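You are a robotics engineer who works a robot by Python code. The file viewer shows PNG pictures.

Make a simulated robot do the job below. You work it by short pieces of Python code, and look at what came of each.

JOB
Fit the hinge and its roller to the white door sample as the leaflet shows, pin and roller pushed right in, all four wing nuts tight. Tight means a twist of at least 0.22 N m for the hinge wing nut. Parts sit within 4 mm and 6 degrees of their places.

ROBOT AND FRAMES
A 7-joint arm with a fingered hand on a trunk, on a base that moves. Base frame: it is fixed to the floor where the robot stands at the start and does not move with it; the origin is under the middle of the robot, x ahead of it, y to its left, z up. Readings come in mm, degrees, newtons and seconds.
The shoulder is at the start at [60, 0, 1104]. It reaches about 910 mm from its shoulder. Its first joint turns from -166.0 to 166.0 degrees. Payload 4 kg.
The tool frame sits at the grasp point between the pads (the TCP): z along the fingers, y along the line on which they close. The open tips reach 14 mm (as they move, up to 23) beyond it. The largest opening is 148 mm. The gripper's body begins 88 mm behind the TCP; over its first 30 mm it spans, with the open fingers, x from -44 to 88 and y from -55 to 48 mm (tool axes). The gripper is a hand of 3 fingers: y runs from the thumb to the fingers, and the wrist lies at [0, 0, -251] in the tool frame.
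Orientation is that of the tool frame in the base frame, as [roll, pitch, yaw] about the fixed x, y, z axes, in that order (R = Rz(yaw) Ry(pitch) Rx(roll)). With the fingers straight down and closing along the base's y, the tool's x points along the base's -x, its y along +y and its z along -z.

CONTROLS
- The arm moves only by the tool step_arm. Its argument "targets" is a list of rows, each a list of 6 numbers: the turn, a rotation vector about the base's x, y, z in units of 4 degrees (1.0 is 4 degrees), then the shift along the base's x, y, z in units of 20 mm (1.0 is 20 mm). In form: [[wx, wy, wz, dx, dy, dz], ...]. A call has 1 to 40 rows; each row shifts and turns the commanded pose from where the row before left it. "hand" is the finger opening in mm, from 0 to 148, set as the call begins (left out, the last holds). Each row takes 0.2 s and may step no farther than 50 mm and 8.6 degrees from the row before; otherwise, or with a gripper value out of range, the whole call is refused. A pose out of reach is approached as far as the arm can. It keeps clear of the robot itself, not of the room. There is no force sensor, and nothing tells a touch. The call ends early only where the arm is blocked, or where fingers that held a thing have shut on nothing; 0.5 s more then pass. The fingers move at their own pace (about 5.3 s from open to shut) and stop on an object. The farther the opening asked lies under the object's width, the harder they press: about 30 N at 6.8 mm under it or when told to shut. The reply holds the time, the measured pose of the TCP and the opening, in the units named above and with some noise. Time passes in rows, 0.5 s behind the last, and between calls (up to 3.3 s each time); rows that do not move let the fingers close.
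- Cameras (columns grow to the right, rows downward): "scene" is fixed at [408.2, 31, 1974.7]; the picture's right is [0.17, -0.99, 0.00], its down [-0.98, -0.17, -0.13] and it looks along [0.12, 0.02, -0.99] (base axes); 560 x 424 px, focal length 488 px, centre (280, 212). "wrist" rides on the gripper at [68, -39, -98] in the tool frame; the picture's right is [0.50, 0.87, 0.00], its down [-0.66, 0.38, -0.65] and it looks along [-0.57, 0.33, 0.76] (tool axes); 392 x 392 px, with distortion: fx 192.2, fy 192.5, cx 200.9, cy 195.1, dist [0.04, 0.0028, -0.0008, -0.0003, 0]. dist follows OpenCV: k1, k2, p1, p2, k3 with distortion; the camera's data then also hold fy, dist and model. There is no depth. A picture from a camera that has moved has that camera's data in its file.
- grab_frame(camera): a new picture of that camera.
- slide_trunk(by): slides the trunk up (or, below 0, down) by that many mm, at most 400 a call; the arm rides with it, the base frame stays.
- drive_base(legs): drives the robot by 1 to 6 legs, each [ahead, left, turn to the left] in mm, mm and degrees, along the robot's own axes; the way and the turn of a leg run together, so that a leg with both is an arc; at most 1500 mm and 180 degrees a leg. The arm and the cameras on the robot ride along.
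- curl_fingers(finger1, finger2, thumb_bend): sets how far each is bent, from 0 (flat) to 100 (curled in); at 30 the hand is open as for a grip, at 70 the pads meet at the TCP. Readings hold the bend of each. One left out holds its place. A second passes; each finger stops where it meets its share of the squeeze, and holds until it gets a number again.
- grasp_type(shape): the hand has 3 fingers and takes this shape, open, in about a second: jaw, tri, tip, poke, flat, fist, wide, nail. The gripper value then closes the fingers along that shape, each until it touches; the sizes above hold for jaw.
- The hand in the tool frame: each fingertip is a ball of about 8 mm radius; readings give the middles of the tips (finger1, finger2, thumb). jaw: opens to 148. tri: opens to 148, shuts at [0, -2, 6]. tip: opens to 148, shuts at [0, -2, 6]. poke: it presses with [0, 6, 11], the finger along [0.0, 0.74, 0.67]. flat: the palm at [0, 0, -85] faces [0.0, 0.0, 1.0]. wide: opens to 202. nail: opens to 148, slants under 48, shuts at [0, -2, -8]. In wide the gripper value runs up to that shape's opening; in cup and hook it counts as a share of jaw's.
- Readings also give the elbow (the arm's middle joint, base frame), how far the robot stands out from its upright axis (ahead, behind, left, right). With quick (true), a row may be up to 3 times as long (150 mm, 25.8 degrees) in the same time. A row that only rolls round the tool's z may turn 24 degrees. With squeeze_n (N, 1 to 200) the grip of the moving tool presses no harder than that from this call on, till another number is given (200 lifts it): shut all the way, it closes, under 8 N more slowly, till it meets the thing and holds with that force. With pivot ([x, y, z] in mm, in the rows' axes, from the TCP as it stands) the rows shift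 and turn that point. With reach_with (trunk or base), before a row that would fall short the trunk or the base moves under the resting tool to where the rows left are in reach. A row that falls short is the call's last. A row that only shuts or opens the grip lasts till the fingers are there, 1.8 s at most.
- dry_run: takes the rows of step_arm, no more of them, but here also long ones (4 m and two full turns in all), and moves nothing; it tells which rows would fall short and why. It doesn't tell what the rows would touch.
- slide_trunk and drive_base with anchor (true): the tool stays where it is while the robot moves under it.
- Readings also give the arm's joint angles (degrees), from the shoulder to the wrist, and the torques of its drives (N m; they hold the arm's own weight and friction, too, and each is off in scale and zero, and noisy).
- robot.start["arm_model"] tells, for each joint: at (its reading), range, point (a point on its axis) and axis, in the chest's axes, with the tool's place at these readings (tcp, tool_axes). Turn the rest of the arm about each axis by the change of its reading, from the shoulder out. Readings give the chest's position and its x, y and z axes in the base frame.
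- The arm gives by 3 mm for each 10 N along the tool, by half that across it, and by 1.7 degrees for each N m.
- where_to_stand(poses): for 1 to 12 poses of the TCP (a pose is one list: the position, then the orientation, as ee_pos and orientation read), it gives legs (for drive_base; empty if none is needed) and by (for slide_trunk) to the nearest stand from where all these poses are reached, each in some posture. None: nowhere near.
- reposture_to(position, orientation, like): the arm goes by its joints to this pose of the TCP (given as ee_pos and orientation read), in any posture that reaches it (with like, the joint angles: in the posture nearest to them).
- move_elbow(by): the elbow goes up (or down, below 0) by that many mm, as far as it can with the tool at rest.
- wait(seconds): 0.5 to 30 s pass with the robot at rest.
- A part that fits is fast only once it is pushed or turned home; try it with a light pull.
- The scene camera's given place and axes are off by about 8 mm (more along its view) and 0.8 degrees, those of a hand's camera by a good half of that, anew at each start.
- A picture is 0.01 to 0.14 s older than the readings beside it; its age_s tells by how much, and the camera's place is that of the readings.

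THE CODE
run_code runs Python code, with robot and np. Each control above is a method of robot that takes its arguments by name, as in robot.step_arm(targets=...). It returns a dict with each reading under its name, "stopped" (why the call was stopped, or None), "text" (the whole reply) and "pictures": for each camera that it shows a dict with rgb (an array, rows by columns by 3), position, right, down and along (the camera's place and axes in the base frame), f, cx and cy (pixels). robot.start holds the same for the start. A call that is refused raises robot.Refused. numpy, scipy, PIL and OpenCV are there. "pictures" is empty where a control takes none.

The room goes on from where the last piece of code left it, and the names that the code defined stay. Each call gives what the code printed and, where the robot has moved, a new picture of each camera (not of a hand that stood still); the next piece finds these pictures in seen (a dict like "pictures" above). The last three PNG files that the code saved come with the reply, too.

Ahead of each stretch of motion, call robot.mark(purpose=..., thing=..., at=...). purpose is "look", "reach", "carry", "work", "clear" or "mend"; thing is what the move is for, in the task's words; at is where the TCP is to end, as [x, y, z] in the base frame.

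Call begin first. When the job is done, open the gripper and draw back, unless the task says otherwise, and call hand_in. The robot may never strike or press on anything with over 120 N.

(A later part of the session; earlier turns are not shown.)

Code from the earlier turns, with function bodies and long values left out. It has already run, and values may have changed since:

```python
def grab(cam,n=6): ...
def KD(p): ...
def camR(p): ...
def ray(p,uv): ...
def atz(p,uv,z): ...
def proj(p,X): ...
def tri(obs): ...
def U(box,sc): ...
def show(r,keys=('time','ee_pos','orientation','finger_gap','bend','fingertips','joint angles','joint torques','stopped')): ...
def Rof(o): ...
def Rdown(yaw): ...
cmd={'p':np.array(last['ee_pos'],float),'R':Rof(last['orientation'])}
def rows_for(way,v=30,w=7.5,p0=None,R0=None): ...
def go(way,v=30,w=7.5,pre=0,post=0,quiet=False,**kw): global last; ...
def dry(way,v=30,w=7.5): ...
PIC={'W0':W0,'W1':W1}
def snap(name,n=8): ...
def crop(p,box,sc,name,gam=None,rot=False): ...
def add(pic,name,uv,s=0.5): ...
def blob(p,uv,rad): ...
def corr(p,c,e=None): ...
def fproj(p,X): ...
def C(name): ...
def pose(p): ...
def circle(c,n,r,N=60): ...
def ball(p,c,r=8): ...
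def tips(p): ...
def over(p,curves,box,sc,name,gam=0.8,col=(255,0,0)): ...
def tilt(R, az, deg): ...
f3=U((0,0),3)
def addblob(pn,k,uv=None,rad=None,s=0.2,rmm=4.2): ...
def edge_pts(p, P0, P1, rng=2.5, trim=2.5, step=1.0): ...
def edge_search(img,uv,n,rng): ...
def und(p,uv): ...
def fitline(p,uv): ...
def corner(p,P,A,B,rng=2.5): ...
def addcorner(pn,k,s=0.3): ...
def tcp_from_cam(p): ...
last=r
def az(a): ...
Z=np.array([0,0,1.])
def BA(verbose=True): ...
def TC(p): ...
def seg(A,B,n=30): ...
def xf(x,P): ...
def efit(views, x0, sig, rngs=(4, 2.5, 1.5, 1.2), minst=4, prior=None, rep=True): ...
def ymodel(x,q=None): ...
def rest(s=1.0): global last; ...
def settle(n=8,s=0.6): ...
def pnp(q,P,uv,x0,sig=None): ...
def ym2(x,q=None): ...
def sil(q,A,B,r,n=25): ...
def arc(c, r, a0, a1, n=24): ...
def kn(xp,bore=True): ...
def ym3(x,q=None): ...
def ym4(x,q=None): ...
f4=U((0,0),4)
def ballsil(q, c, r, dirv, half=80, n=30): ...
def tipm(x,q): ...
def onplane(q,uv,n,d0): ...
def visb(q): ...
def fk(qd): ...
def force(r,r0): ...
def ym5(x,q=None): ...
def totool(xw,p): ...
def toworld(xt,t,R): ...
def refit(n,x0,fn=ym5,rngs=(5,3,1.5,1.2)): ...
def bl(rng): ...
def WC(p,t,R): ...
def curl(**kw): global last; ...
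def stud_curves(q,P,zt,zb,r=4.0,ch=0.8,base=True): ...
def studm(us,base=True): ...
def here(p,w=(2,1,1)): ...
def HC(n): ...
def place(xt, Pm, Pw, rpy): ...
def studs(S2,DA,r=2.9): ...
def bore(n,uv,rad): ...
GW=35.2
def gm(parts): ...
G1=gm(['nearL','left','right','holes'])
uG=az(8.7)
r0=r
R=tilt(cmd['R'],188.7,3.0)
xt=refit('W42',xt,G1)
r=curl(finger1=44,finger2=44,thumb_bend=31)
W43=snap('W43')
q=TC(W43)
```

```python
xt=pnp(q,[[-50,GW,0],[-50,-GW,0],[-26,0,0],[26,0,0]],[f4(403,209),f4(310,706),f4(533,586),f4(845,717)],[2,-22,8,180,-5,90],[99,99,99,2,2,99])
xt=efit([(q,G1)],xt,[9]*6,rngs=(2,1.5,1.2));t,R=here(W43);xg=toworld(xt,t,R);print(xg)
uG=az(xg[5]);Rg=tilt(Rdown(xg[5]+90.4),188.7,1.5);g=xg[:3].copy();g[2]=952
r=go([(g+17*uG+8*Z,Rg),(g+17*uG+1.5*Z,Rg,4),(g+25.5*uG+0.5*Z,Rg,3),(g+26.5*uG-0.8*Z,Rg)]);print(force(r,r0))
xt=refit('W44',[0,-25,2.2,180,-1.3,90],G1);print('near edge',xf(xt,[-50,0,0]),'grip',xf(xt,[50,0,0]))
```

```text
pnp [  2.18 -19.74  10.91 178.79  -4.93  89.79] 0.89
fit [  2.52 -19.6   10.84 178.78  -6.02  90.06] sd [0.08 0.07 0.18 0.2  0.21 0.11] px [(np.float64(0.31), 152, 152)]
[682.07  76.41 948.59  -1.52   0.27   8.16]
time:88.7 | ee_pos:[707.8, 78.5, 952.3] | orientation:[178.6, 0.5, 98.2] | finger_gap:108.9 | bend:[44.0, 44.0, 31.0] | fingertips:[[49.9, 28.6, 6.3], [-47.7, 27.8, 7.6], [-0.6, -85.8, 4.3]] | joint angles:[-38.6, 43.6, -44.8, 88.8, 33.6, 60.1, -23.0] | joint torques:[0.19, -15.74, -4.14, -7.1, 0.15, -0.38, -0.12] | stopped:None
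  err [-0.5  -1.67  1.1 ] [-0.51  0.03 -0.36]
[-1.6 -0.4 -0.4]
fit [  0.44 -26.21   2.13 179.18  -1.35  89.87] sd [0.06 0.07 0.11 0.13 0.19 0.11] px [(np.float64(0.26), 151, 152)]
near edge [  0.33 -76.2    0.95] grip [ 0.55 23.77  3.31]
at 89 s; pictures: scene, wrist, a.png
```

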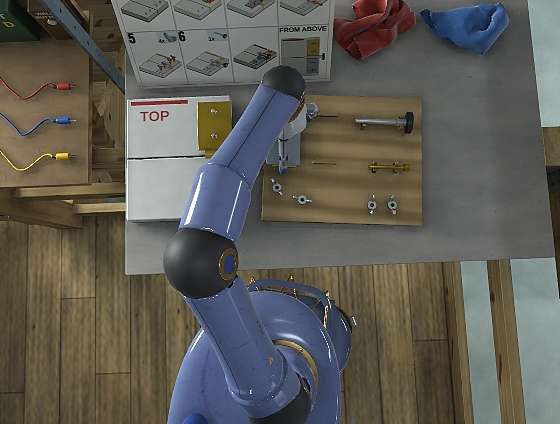

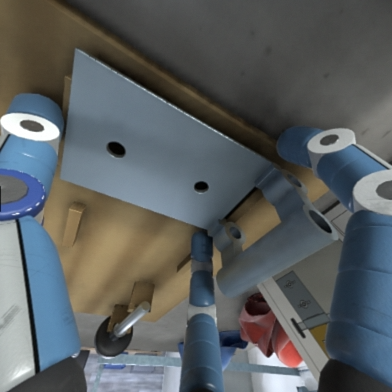

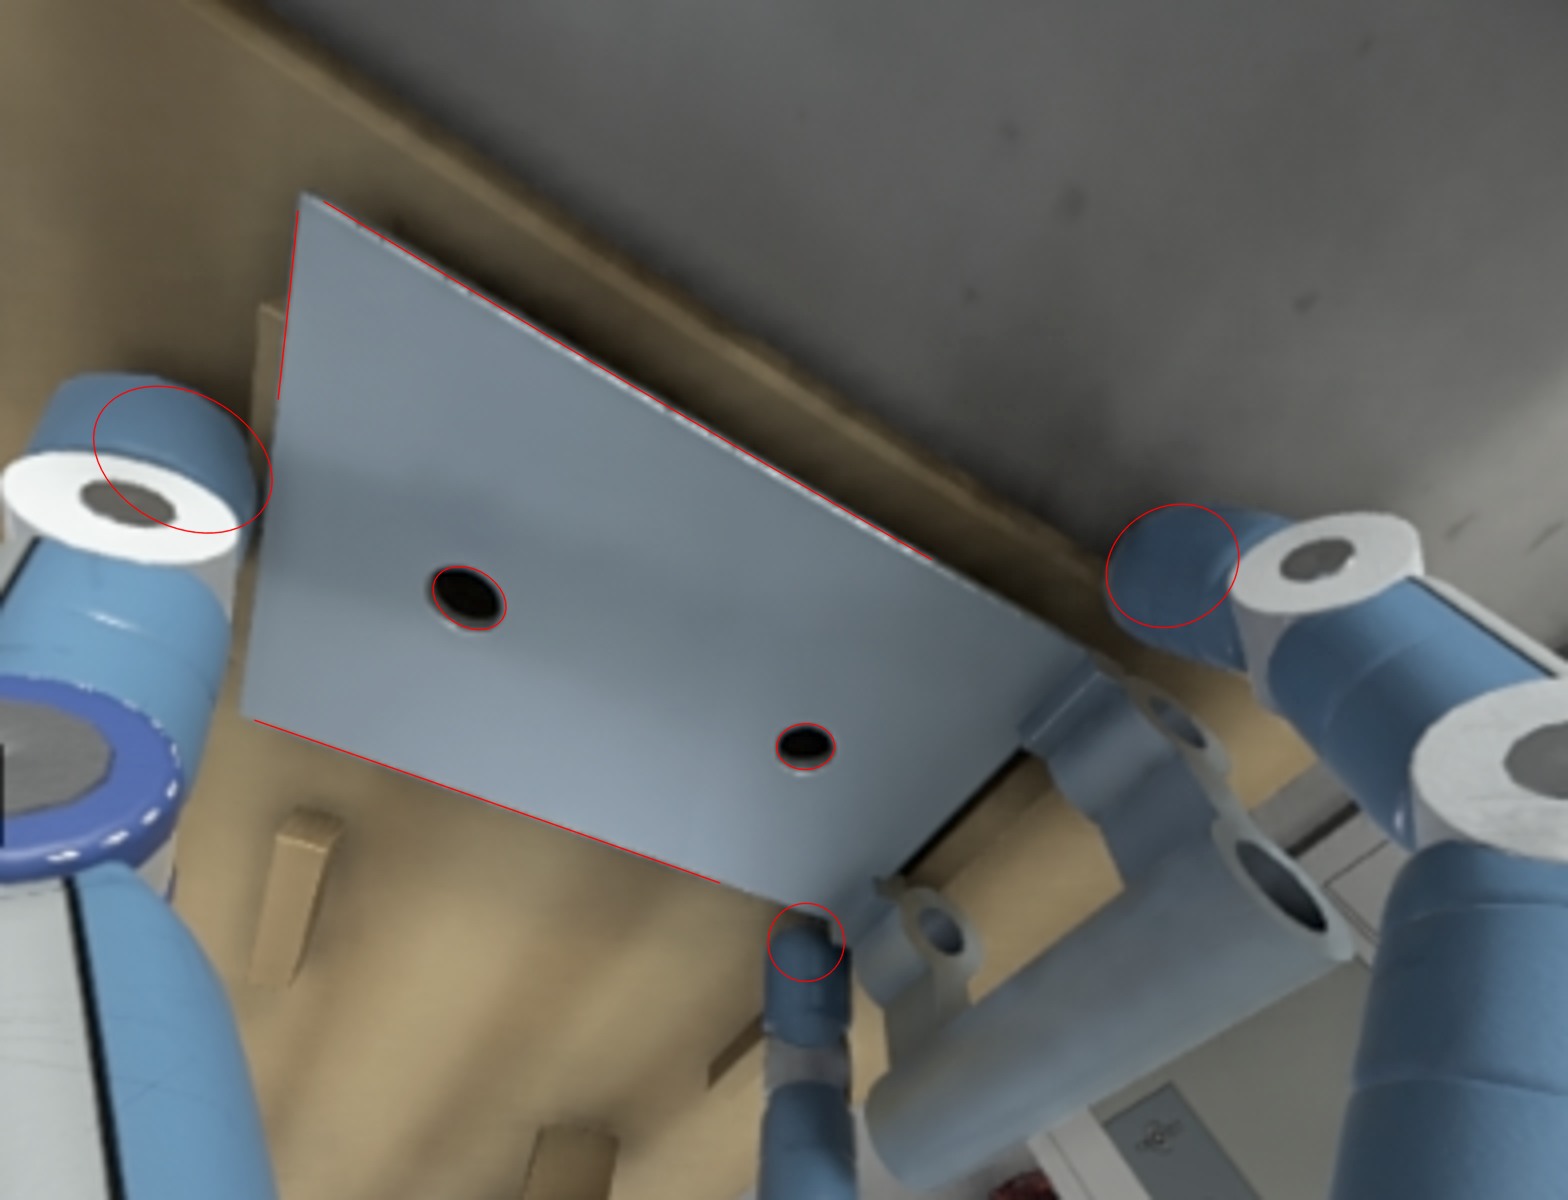

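```python
robot.mark(purpose='reach',thing='grey hinge leaf',at=[708,79,953])
r=curl(finger1=64,finger2=64);print(force(r,r0))
r=go([(cmd['p']+1.2*Z+0.3*uG,tilt(cmd['R'],188.7,2.8))],w=1.5);print(force(r,r0))
xt=refit('W45',xt+[2,-4,1,0,-2,0],G1);print('near edge',xf(xt,[-50,0,0]),'grip',xf(xt,[50,0,0]))
r=curl(thumb_bend=34);print(force(r,r0));settle(2)
xt=refit('W46',xt,G1);print('near edge',xf(xt,[-50,0,0]),'grip',xf(xt,[50,0,0]))
```

```text
time:89.7 | ee_pos:[709.7, 78.4, 953.7] | orientation:[178.1, 0.6, 98.4] | finger_gap:102.8 | bend:[48.0, 50.0, 30.0] | fingertips:[[42.8, 23.0, 8.8], [-39.4, 20.9, 9.2], [-0.3, -86.4, 4.6]] | joint angles:[-38.8, 43.3, -45.0, 88.9, 33.6, 59.8, -23.0] | joint torques:[0.26, -12.63, -2.87, -3.13, -0.16, 0.32, -0.02] | stopped:None
[1.3 0.3 7.5]
time:90.6 | ee_pos:[707.9, 79.9, 953.5] | orientation:[175.9, 0.5, 98.4] | finger_gap:101.1 | bend:[48.0, 50.0, 32.0] | fingertips:[[42.1, 21.9, 9.2], [-39.2, 20.2, 10.2], [-0.4, -87.2, 4.2]] | joint angles:[-39.6, 41.7, -44.9, 91.8, 34.1, 56.4, -24.0] | joint torques:[0.8, -13.45, -3.07, -6.15, 0.06, -0.05, -0.01] | stopped:None
  err [-0.7  -0.31  1.1 ] [-0.53  0.12 -0.17]
[-0.6 -0.3  3.6]
fit [  1.39 -28.75   2.97 179.27  -4.05  89.67] sd [0.06 0.07 0.12 0.13 0.19 0.1 ] px [(np.float64(0.25), 149, 152)]
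near edge [  1.1  -78.63  -0.56] grip [ 1.67 21.12  6.5 ]
time:91.5 | ee_pos:[705.4, 78.5, 954.2] | orientation:[176.0, 0.6, 98.5] | finger_gap:98.4 | bend:[48.0, 50.0, 36.0] | fingertips:[[41.7, 22.6, 8.5], [-38.9, 20.4, 10.5], [-0.4, -81.8, 3.8]] | joint angles:[-39.8, 41.5, -45.0, 92.2, 34.0, 56.3, -24.1] | joint torques:[0.59, -14.28, -3.08, -9.31, 0.69, -1.62, -0.02] | stopped:None
[-7.4 -1.7  3.3]
time:92.1 | ee_pos:[705.4, 78.4, 954.3] | finger_gap:98.3 | bend:[48.0, 50.0, 36.0] | fingertips:[[41.7, 22.6, 8.5], [-38.9, 20.4, 10.5], [-0.4, -81.8, 3.8]]
fit [  1.33 -26.29   3.65 179.19  -3.71  89.64] sd [0.06 0.07 0.13 0.14 0.2  0.1 ] px [(np.float64(0.27), 148, 152)]
near edge [  1.01 -76.18   0.42] grip [ 1.64 23.61  6.88]
at 92 s; pictures: scene, wrist, a.png
```

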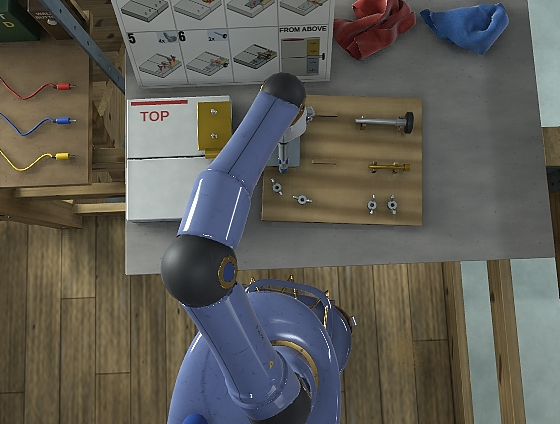

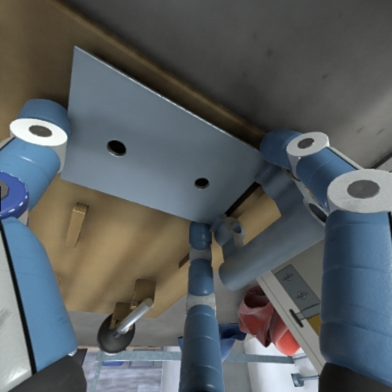

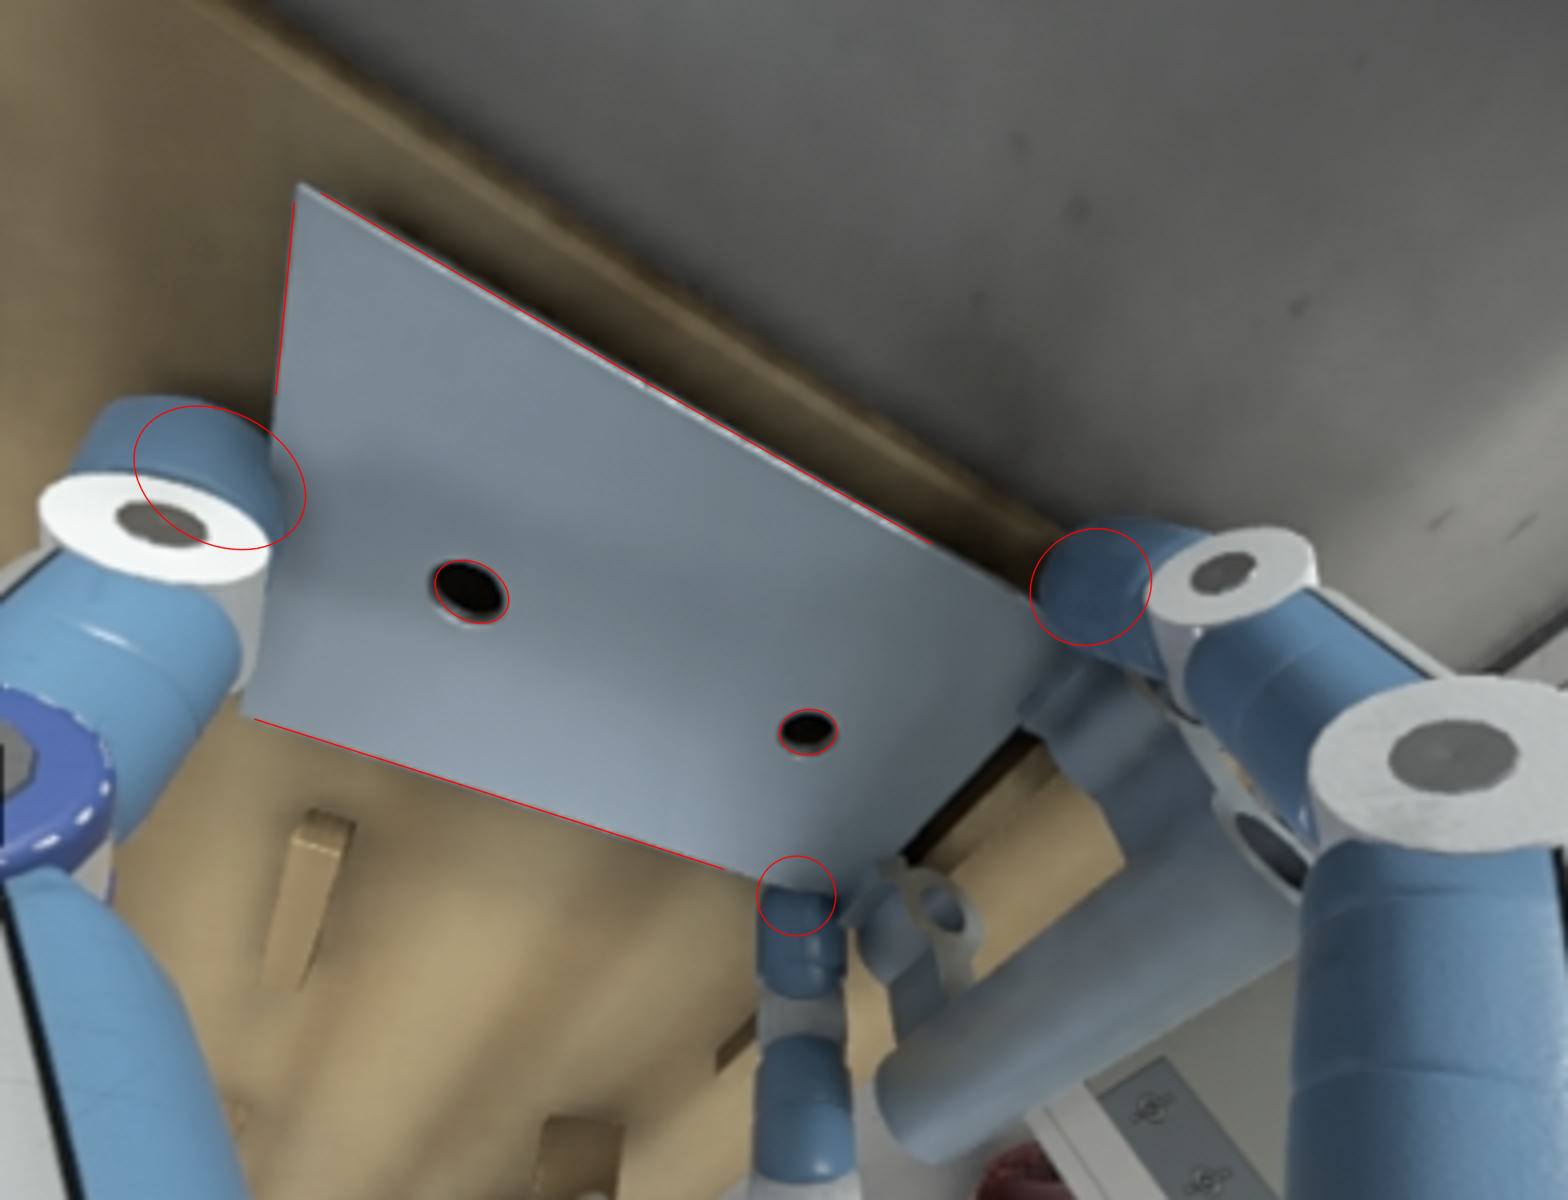

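```python
r=curl(thumb_bend=32);print(force(r,r0));settle(2);print(force(last,r0))
xt=refit('W47',xt,G1);print('near edge',xf(xt,[-50,0,0]),'grip',xf(xt,[50,0,0]))
```

```text
time:93.3 | ee_pos:[707.6, 78.3, 954.5] | orientation:[175.7, 0.7, 98.5] | finger_gap:106.7 | bend:[48.0, 50.0, 33.0] | fingertips:[[41.6, 21.8, 9.0], [-38.9, 19.0, 10.2], [0.2, -92.9, -0.5]] | joint angles:[-39.8, 41.6, -45.0, 92.1, 34.1, 56.0, -24.0] | joint torques:[-0.04, -14.11, -3.34, -5.76, 0.21, -0.16, -0.12] | stopped:None
[-1.1 -0.9  3.5]
time:93.9 | ee_pos:[707.6, 78.4, 954.5] | finger_gap:102.4 | bend:[48.0, 50.0, 33.0] | fingertips:[[41.6, 21.8, 9.0], [-38.9, 19.0, 10.2], [-0.1, -88.1, 2.1]]
time:94.5 | ee_pos:[707.6, 78.4, 954.5] | finger_gap:102.4 | bend:[48.0, 50.0, 33.0] | fingertips:[[41.6, 21.8, 9.0], [-38.9, 19.0, 10.2], [-0.1, -88.1, 2.1]]
[-1.2 -0.7  3.9]
fit [  2.13 -29.47   1.29 180.91  -4.6   89.64] sd [0.1  0.06 0.18 0.18 0.18 0.1 ] px [(np.float64(0.13), 140, 152)]
near edge [  1.82 -79.31  -2.71] grip [ 2.44 20.37  5.3 ]
at 94 s; pictures: scene, wrist, a.png
```

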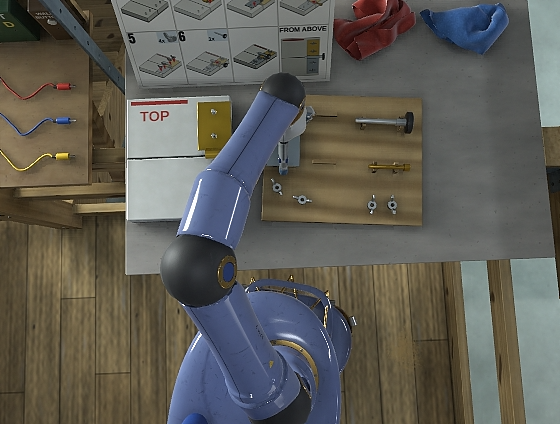

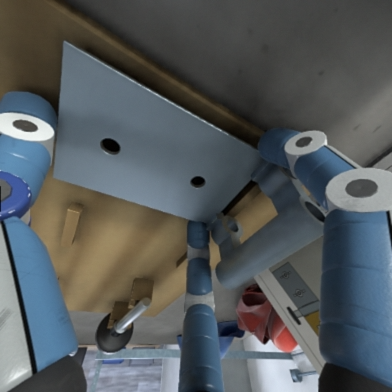

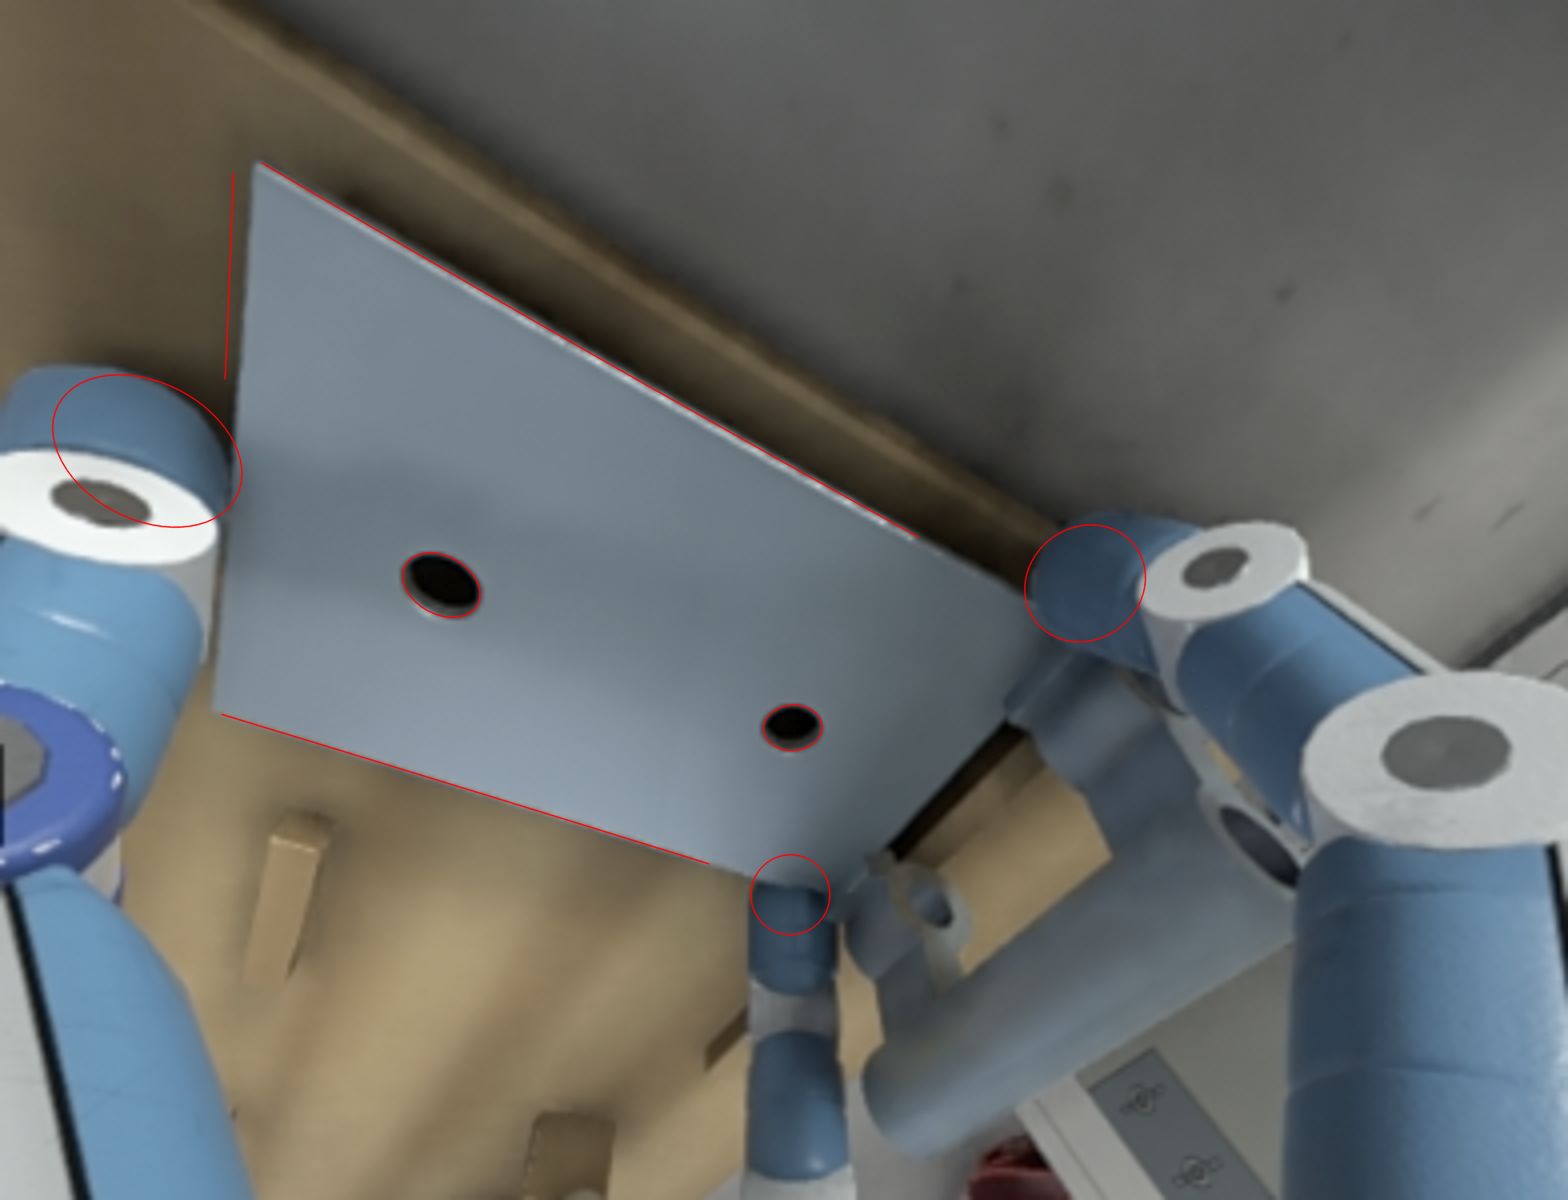

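```python
robot.mark(purpose='mend',thing='grey hinge leaf',at=[720,81,958])
r=curl(finger1=44,finger2=44);print(force(r,r0))
xt=refit('W48',[1.3,-29,3,179.3,-4.1,89.7],G1,(2.5,1.5,1.2));t,R=here(PIC['W48']);xg=toworld(xt,t,R);print(xg)
uG=az(xg[5]);g=xg[:3].copy();g[2]=958
Rg=tilt(Rdown(xg[5]+90.3),188.5,8.0)
r=go([(g+38*uG,Rg)],v=3,w=1.5);print(force(r,r0))
xt=refit('W49',totool(xg,{**grab('wrist',1)}),G1,(2.5,1.5,1.2));print('near edge',xf(xt,[-50,0,0]),'bores',xf(xt,[[66,35,9.3],[66,-35,9.3]]))
```

```text
time:95.7 | ee_pos:[707.3, 78.3, 954.0] | orientation:[175.9, 0.6, 98.4] | finger_gap:107.9 | bend:[44.0, 45.0, 31.0] | fingertips:[[48.6, 24.6, 8.8], [-47.0, 24.1, 10.1], [-0.4, -86.9, 4.4]] | joint angles:[-39.6, 41.7, -44.9, 92.0, 34.2, 56.3, -24.0] | joint torques:[0.22, -13.69, -3.27, -6.71, 0.12, -0.26, -0.08] | stopped:None
[-1.4 -0.5  3. ]
fit [  1.68 -28.78   2.62 179.1   -4.04  89.79] sd [0.06 0.07 0.12 0.13 0.19 0.1 ] px [(np.float64(0.27), 150, 152)]
[679.71  76.08 949.08  -1.43  -0.01   8.68]
time:97.0 | ee_pos:[713.0, 80.3, 961.1] | orientation:[172.5, 0.3, 98.6] | finger_gap:109.6 | bend:[44.0, 46.0, 29.0] | fingertips:[[48.6, 24.6, 8.8], [-46.1, 22.3, 10.2], [-0.3, -89.3, 4.2]] | joint angles:[-40.2, 39.9, -44.8, 93.9, 35.0, 52.6, -25.1] | joint torques:[0.46, -14.43, -3.85, -10.7, 0.82, -1.81, -0.01] | stopped:None
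  err [-4.27 -1.52  3.1 ] [-0.31  0.46 -0.37]
[-8.5 -2.1  1.2]
fit [  2.25 -32.69   4.43 181.27  -7.6   90.29] sd [0.21 0.18 0.46 0.39 0.21 0.1 ] px [(np.float64(0.18), 108, 152)]
near edge [  2.5  -82.25  -2.18] bores [[ 36.7   34.24   3.18]
 [-33.28  33.68   4.72]]
at 97 s; pictures: scene, wrist, a.png
```

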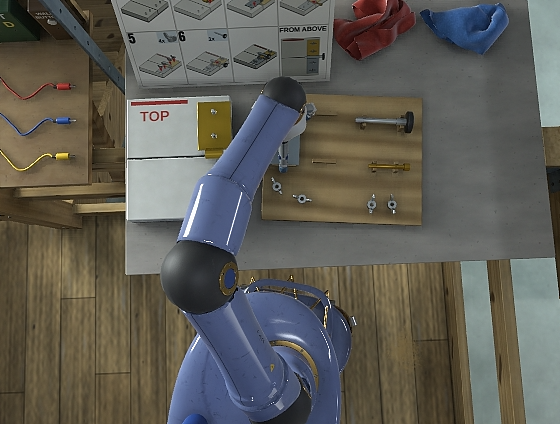

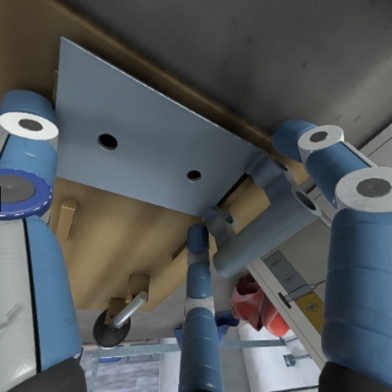

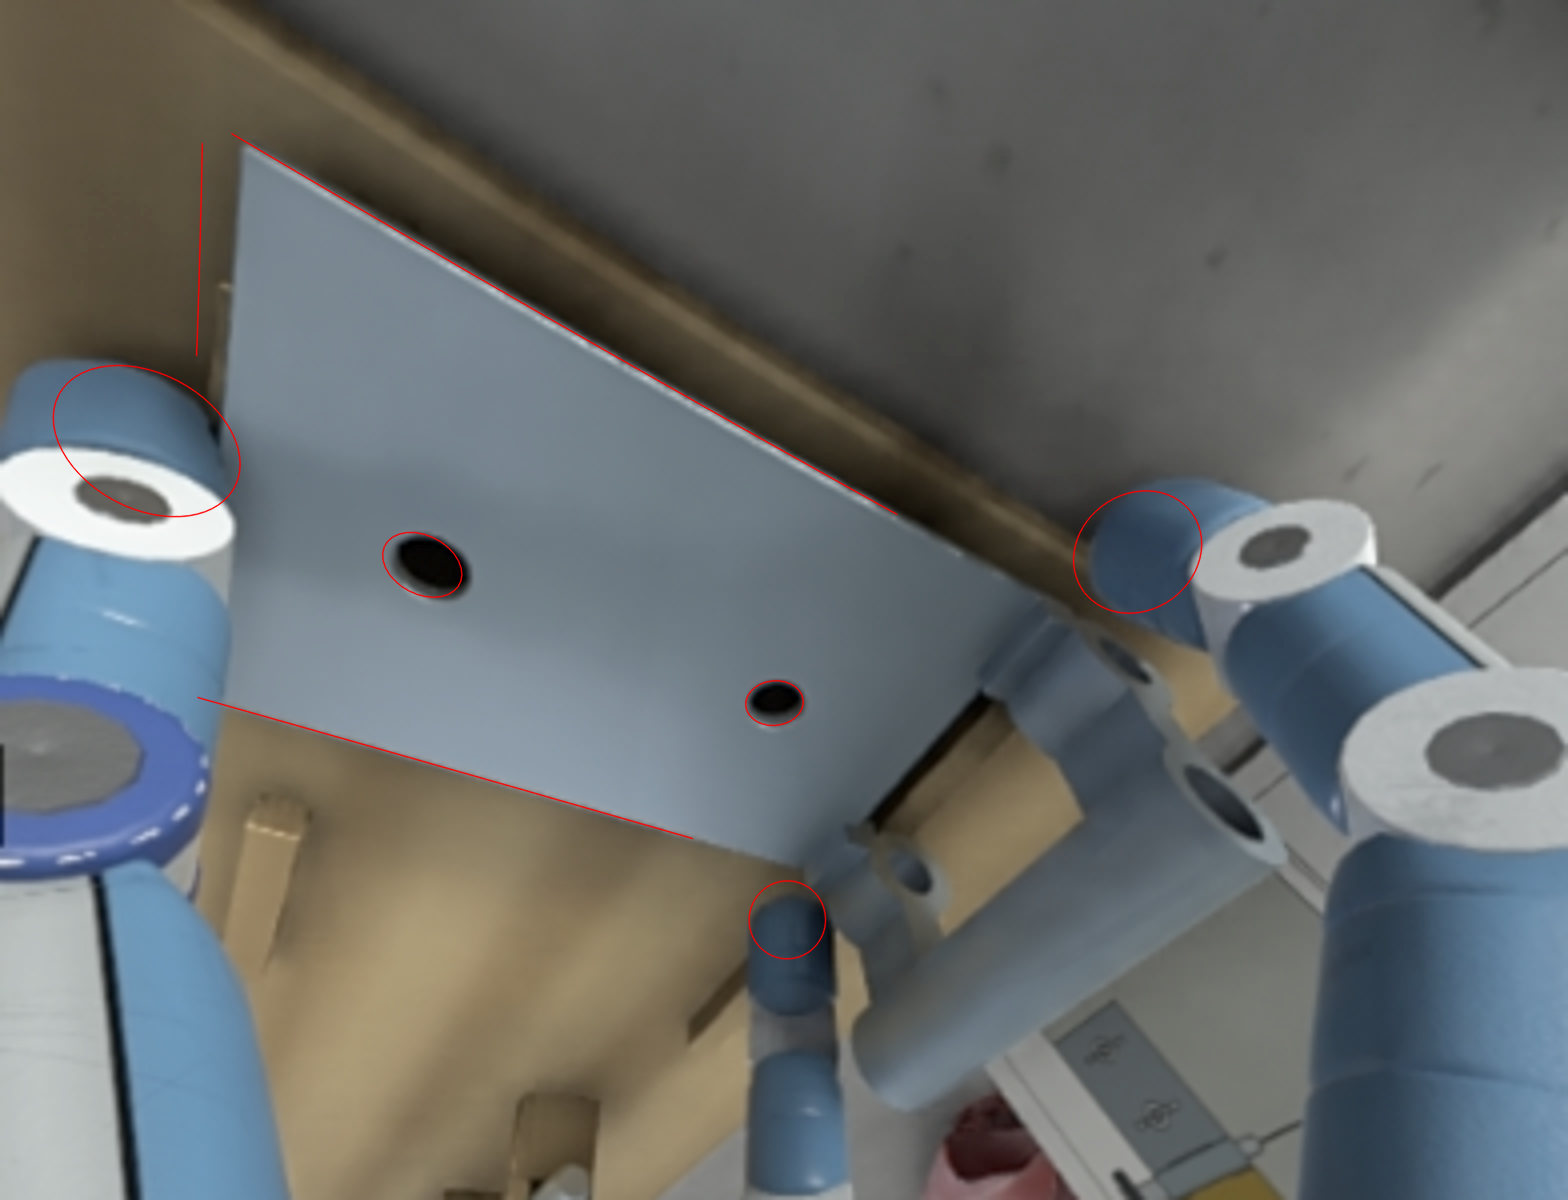

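```python
r=go([(g+29*uG+2*Z,None),(g+27*uG+22*Z,None,10)]);print(force(r,r0))
last=robot.grasp_type(shape='wide');show(last)
r=curl(finger1=51,finger2=51);settle(4)
W50=snap('W50');crop(W50,(0,0,392,392),3,'a.png',0.8)
```

```text
time:98.3 | ee_pos:[706.2, 78.3, 979.9] | orientation:[171.8, 0.3, 98.8] | finger_gap:103.0 | bend:[44.0, 46.0, 34.0] | fingertips:[[48.7, 27.2, 6.1], [-46.1, 22.3, 10.2], [-0.5, -80.5, 6.2]] | joint angles:[-43.0, 37.1, -47.9, 95.7, 34.4, 53.5, -25.2] | joint torques:[0.39, -13.55, -3.42, -7.19, 0.03, 0.01, -0.07] | stopped:None
  err [-0.2  -1.86 -0.1 ] [-0.2  -0.23 -0.17]
[-0.3 -0.4  1.5]
time:99.2 | ee_pos:[706.2, 78.5, 979.6] | orientation:[171.8, 0.3, 98.8] | finger_gap:191.8 | bend:[5.0, 5.0, 0.0] | fingertips:[[94.9, 54.9, -12.1], [-95.7, 54.9, -11.1], [-0.1, -107.2, -10.7]] | joint angles:[-42.9, 37.2, -47.8, 95.7, 34.4, 53.5, -25.1] | joint torques:[0.11, -13.96, -3.65, -6.9, -0.02, -0.05, -0.07] | stopped:None
time:100.6 | ee_pos:[706.2, 78.5, 979.6] | orientation:[171.8, 0.3, 98.8] | finger_gap:131.3 | bend:[44.0, 44.0, 0.0] | fingertips:[[46.1, 28.0, 8.0], [-46.6, 27.3, 8.9], [-0.6, -108.7, -15.0]] | joint angles:[-42.9, 37.2, -47.8, 95.7, 34.4, 53.5, -25.2] | joint torques:[0.33, -13.84, -3.64, -7.01, -0.01, -0.03, -0.12] | stopped:None
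time:101.2 | ee_pos:[706.2, 78.5, 979.6] | finger_gap:122.3 | bend:[51.0, 51.0, 0.0] | fingertips:[[36.3, 21.1, 5.6], [-38.4, 22.2, 6.0], [-0.6, -108.7, -15.0]]
time:101.8 | ee_pos:[706.2, 78.5, 979.6] | finger_gap:122.0 | bend:[51.0, 51.0, 0.0] | fingertips:[[36.3, 21.1, 5.6], [-38.4, 22.2, 6.0], [-0.6, -108.7, -15.0]]
at 102 s; pictures: scene, wrist, a.png
```

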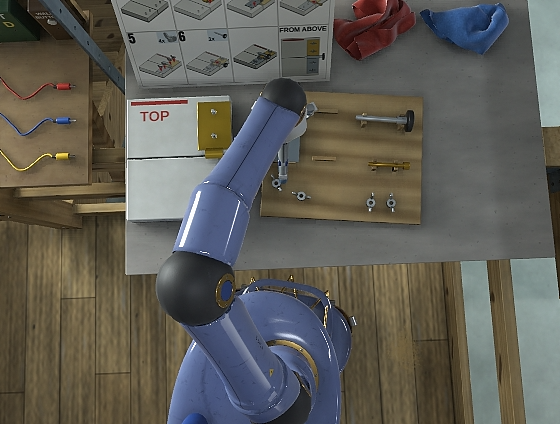

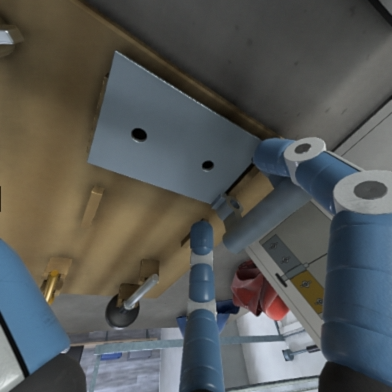

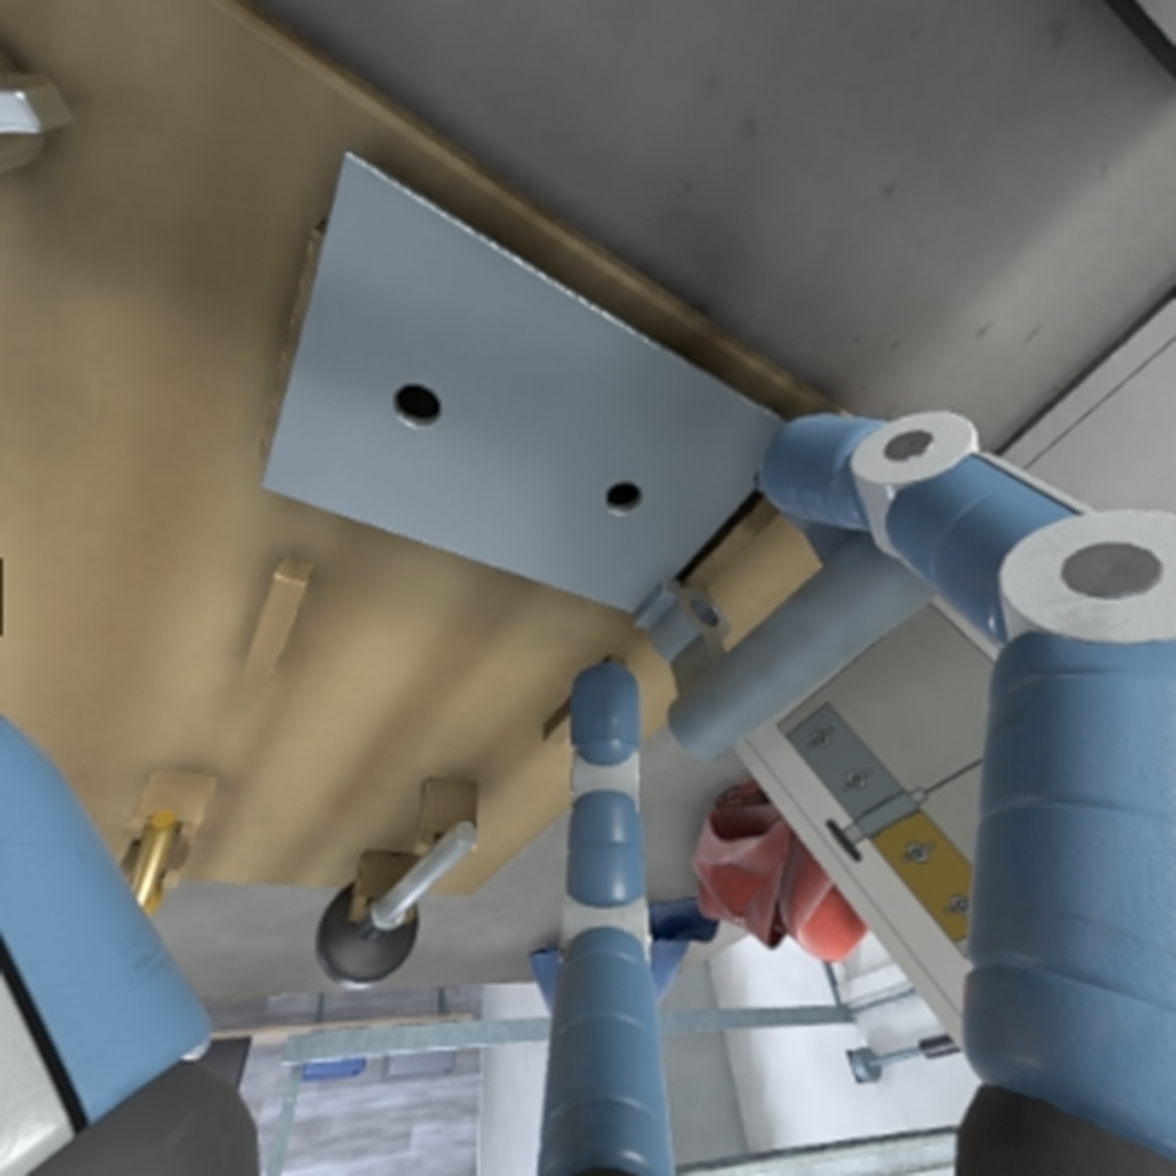

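```python
q=TC(W50);G1=gm(['near','left','right','holes'])
xt=pnp(q,[[-50,GW,0],[-50,-GW,0],[-26,0,0],[26,0,0]],[f3(347,151),f3(262,485),f3(418,405),f3(623,497)],[2,-17,27,180,-8,90],[99,99,99,1,1,99])
xt=efit([(q,G1)],xt,[9]*6,rngs=(2,1.5,1.2));t,R=here(W50);xg=toworld(xt,t,R);print(xg)
r=curl(finger1=44,finger2=44)
uG=az(xg[5]);bw=xg[:3]+66*uG;bw[2]=958.6
Rg=tilt(Rdown(xg[5]+90.2),xg[5]+180,11.8);T=bw-Rg@[0,24.5,3.4]
robot.mark(purpose='reach',thing='grey hinge leaf',at=T.round().tolist())
r=go([(T+10*Z-3*uG,Rg,10,2),(T,Rg,5)],pre=1);r0=r
xt=refit('W51',totool(xg,{**grab('wrist',1)}),G1,(3,1.5,1.2));print('near edge',xf(xt,[-50,0,0]),'bores',xf(xt,[[66,35,9.3],[66,-35,9.3]]))
q=TC(PIC['W51']);over(q,G1(xt,q)+[xf(xt,arc([66,35,9.3],4.7,0,360)),xf(xt,arc([66,-19.5,9.3],4.7,0,360)),xf(xt,arc([66,35,37],6.3,0,360))],(0,0,392,300),4,'a.png')
```

```text
pnp [  0.54 -20.31  29.56 179.77  -8.03  91.66] 0.95
fit [  0.91 -20.2   29.49 178.02  -8.17  91.28] sd [0.08 0.06 0.21 0.25 0.22 0.08] px [(np.float64(0.26), 170, 170)]
[690.98  77.78 947.54  -2.09  -0.02   7.46]
time:102.6 | ee_pos:[706.2, 78.5, 979.6] | orientation:[171.8, 0.3, 98.8] | finger_gap:131.7 | bend:[44.0, 44.0, 0.0] | fingertips:[[47.5, 28.3, 6.2], [-48.3, 28.8, 5.2], [-0.6, -108.7, -15.0]] | joint angles:[-42.9, 37.2, -47.8, 95.7, 34.4, 53.5, -25.2] | joint torques:[0.36, -13.97, -3.52, -6.91, 0.0, -0.06, -0.08] | stopped:None
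time:104.5 | ee_pos:[731.5, 82.5, 959.0] | orientation:[168.2, 0.3, 97.5] | finger_gap:131.7 | bend:[44.0, 44.0, 0.0] | fingertips:[[47.5, 28.3, 6.2], [-48.3, 28.8, 5.2], [-0.6, -108.7, -15.0]] | joint angles:[-40.4, 40.3, -45.0, 94.4, 38.0, 48.2, -26.0] | joint torques:[0.56, -14.5, -3.4, -7.24, 0.08, -0.1, -0.09] | stopped:None
  err [-0.46 -0.56  2.08] [-0.26 -0.03 -0.16]
fit [  1.31 -43.52   0.22 179.09 -11.5   89.91] sd [0.06 0.07 0.11 0.12 0.14 0.07] px [(np.float64(0.26), 162, 170)]
near edge [  1.23 -92.52  -9.75] bores [[ 36.56  22.84   4.81]
 [-33.43  23.17   3.72]]
at 104 s; pictures: scene, wrist, a.png
```

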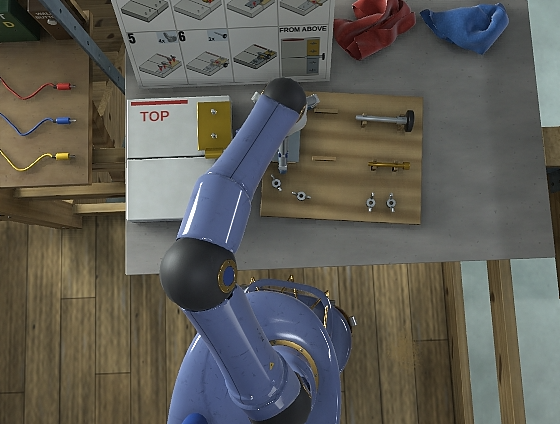

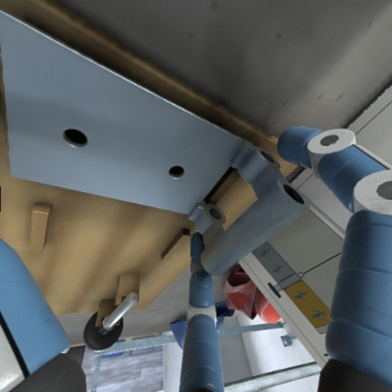

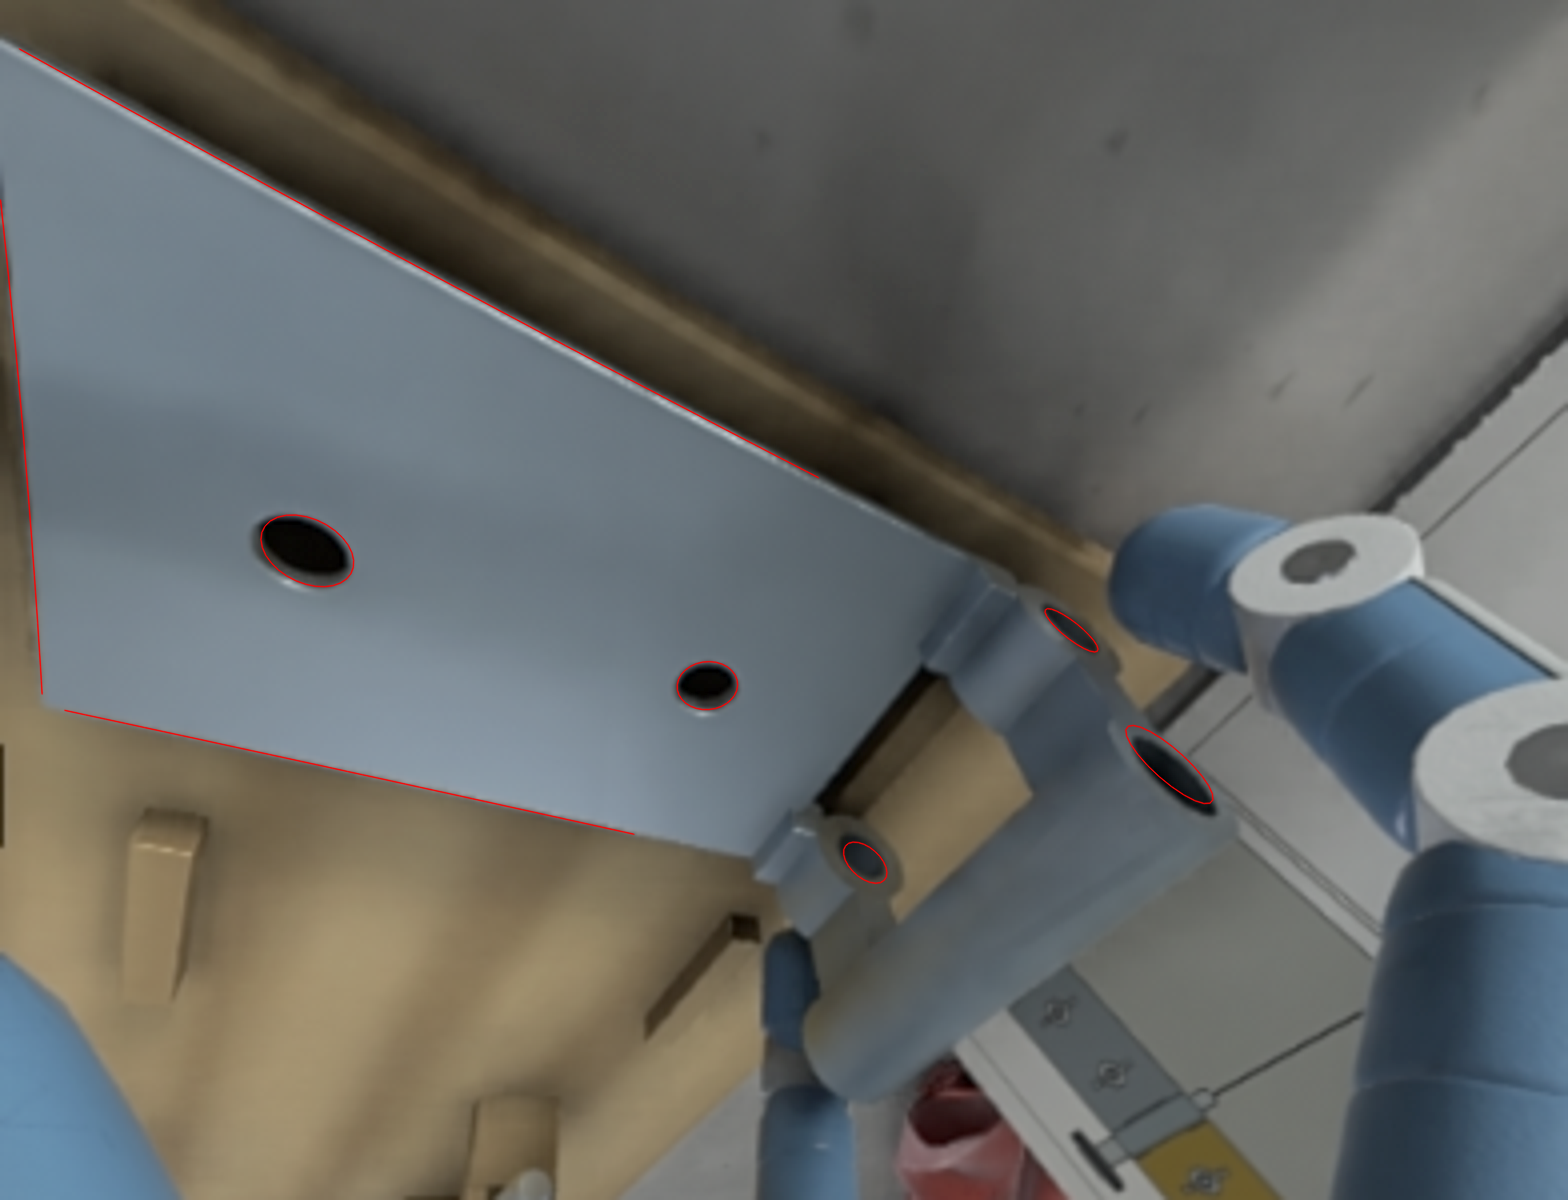

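```python
def gfit(n,x0,rngs=(4,2,1.5,1.2)):
    x=refit(n,x0,G2,rngs);print('near edge',xf(x,[-50,0,0]),'bores',xf(x,[[66,35,9.3],[66,-35,9.3]]).tolist());return x
def G2(x,q): return [xf(x,k) for k in [seg([-50,-GW+2,0],[-50,0,0],15),seg([-44,GW,0],[44,GW,0],50),seg([-48,-GW,0],[44,-GW,0],50)]+[circle([u,0,0],Z,4.6,30) for u in(-26,26)]+[arc([66,-19.5,9.3],4.7,0,350)]]
r=go([(cmd['p']+1.2*az(97.5)-1.0*uG-1.0*Z,None)]);print(force(r,r0))
r=curl(finger1=62,finger2=62);print(force(r,r0));settle(3)
xt=gfit('W52',xt+[-1,-3,-1,0,0,0],(7,4,2,1.5,1.2))
```

```text
time:105.0 | ee_pos:[731.2, 83.1, 956.2] | orientation:[168.2, 0.3, 97.5] | finger_gap:131.7 | bend:[44.0, 44.0, 0.0] | fingertips:[[47.5, 28.3, 6.2], [-48.3, 28.8, 5.2], [-0.6, -108.7, -15.0]] | joint angles:[-40.5, 40.3, -44.9, 94.7, 38.1, 48.0, -26.0] | joint torques:[0.12, -15.39, -3.66, -6.69, 0.0, -0.17, -0.07] | stopped:None
  err [ 0.39 -1.02  0.28] [-0.26 -0.03 -0.16]
[ 0.1  0.4 -0.5]
time:106.1 | ee_pos:[731.1, 82.6, 958.0] | orientation:[167.9, 0.3, 97.4] | finger_gap:121.4 | bend:[50.0, 50.0, 0.0] | fingertips:[[39.5, 20.0, 7.8], [-39.5, 20.2, 8.6], [-0.6, -108.7, -15.0]] | joint angles:[-40.6, 40.2, -45.1, 94.6, 38.0, 47.9, -25.9] | joint torques:[-0.05, -12.89, -2.9, -4.06, -0.26, 0.46, -0.07] | stopped:None
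[1.9 0.8 4.7]
time:106.7 | ee_pos:[731.0, 82.5, 958.0] | finger_gap:121.4 | bend:[50.0, 50.0, 0.0] | fingertips:[[39.5, 20.0, 7.8], [-39.2, 20.4, 7.8], [-0.6, -108.7, -15.0]]
time:107.3 | ee_pos:[731.0, 82.5, 958.0] | finger_gap:121.4 | bend:[50.0, 50.0, 0.0] | fingertips:[[39.5, 20.0, 7.8], [-39.2, 20.4, 7.8], [-0.6, -108.7, -15.0]]
fit [  0.67 -45.75  -1.47 180.32 -12.5   90.07] sd [0.08 0.06 0.15 0.15 0.14 0.08] px [(np.float64(0.24), 183, 199)]
near edge [  0.73 -94.57 -12.3 ] bores [[35.53225833662874, 20.779935393066097, 3.5412318110654044], [-34.4664605149684, 20.606376934092054, 3.9275433386914673]]
at 107 s; pictures: scene, wrist, a.png
```

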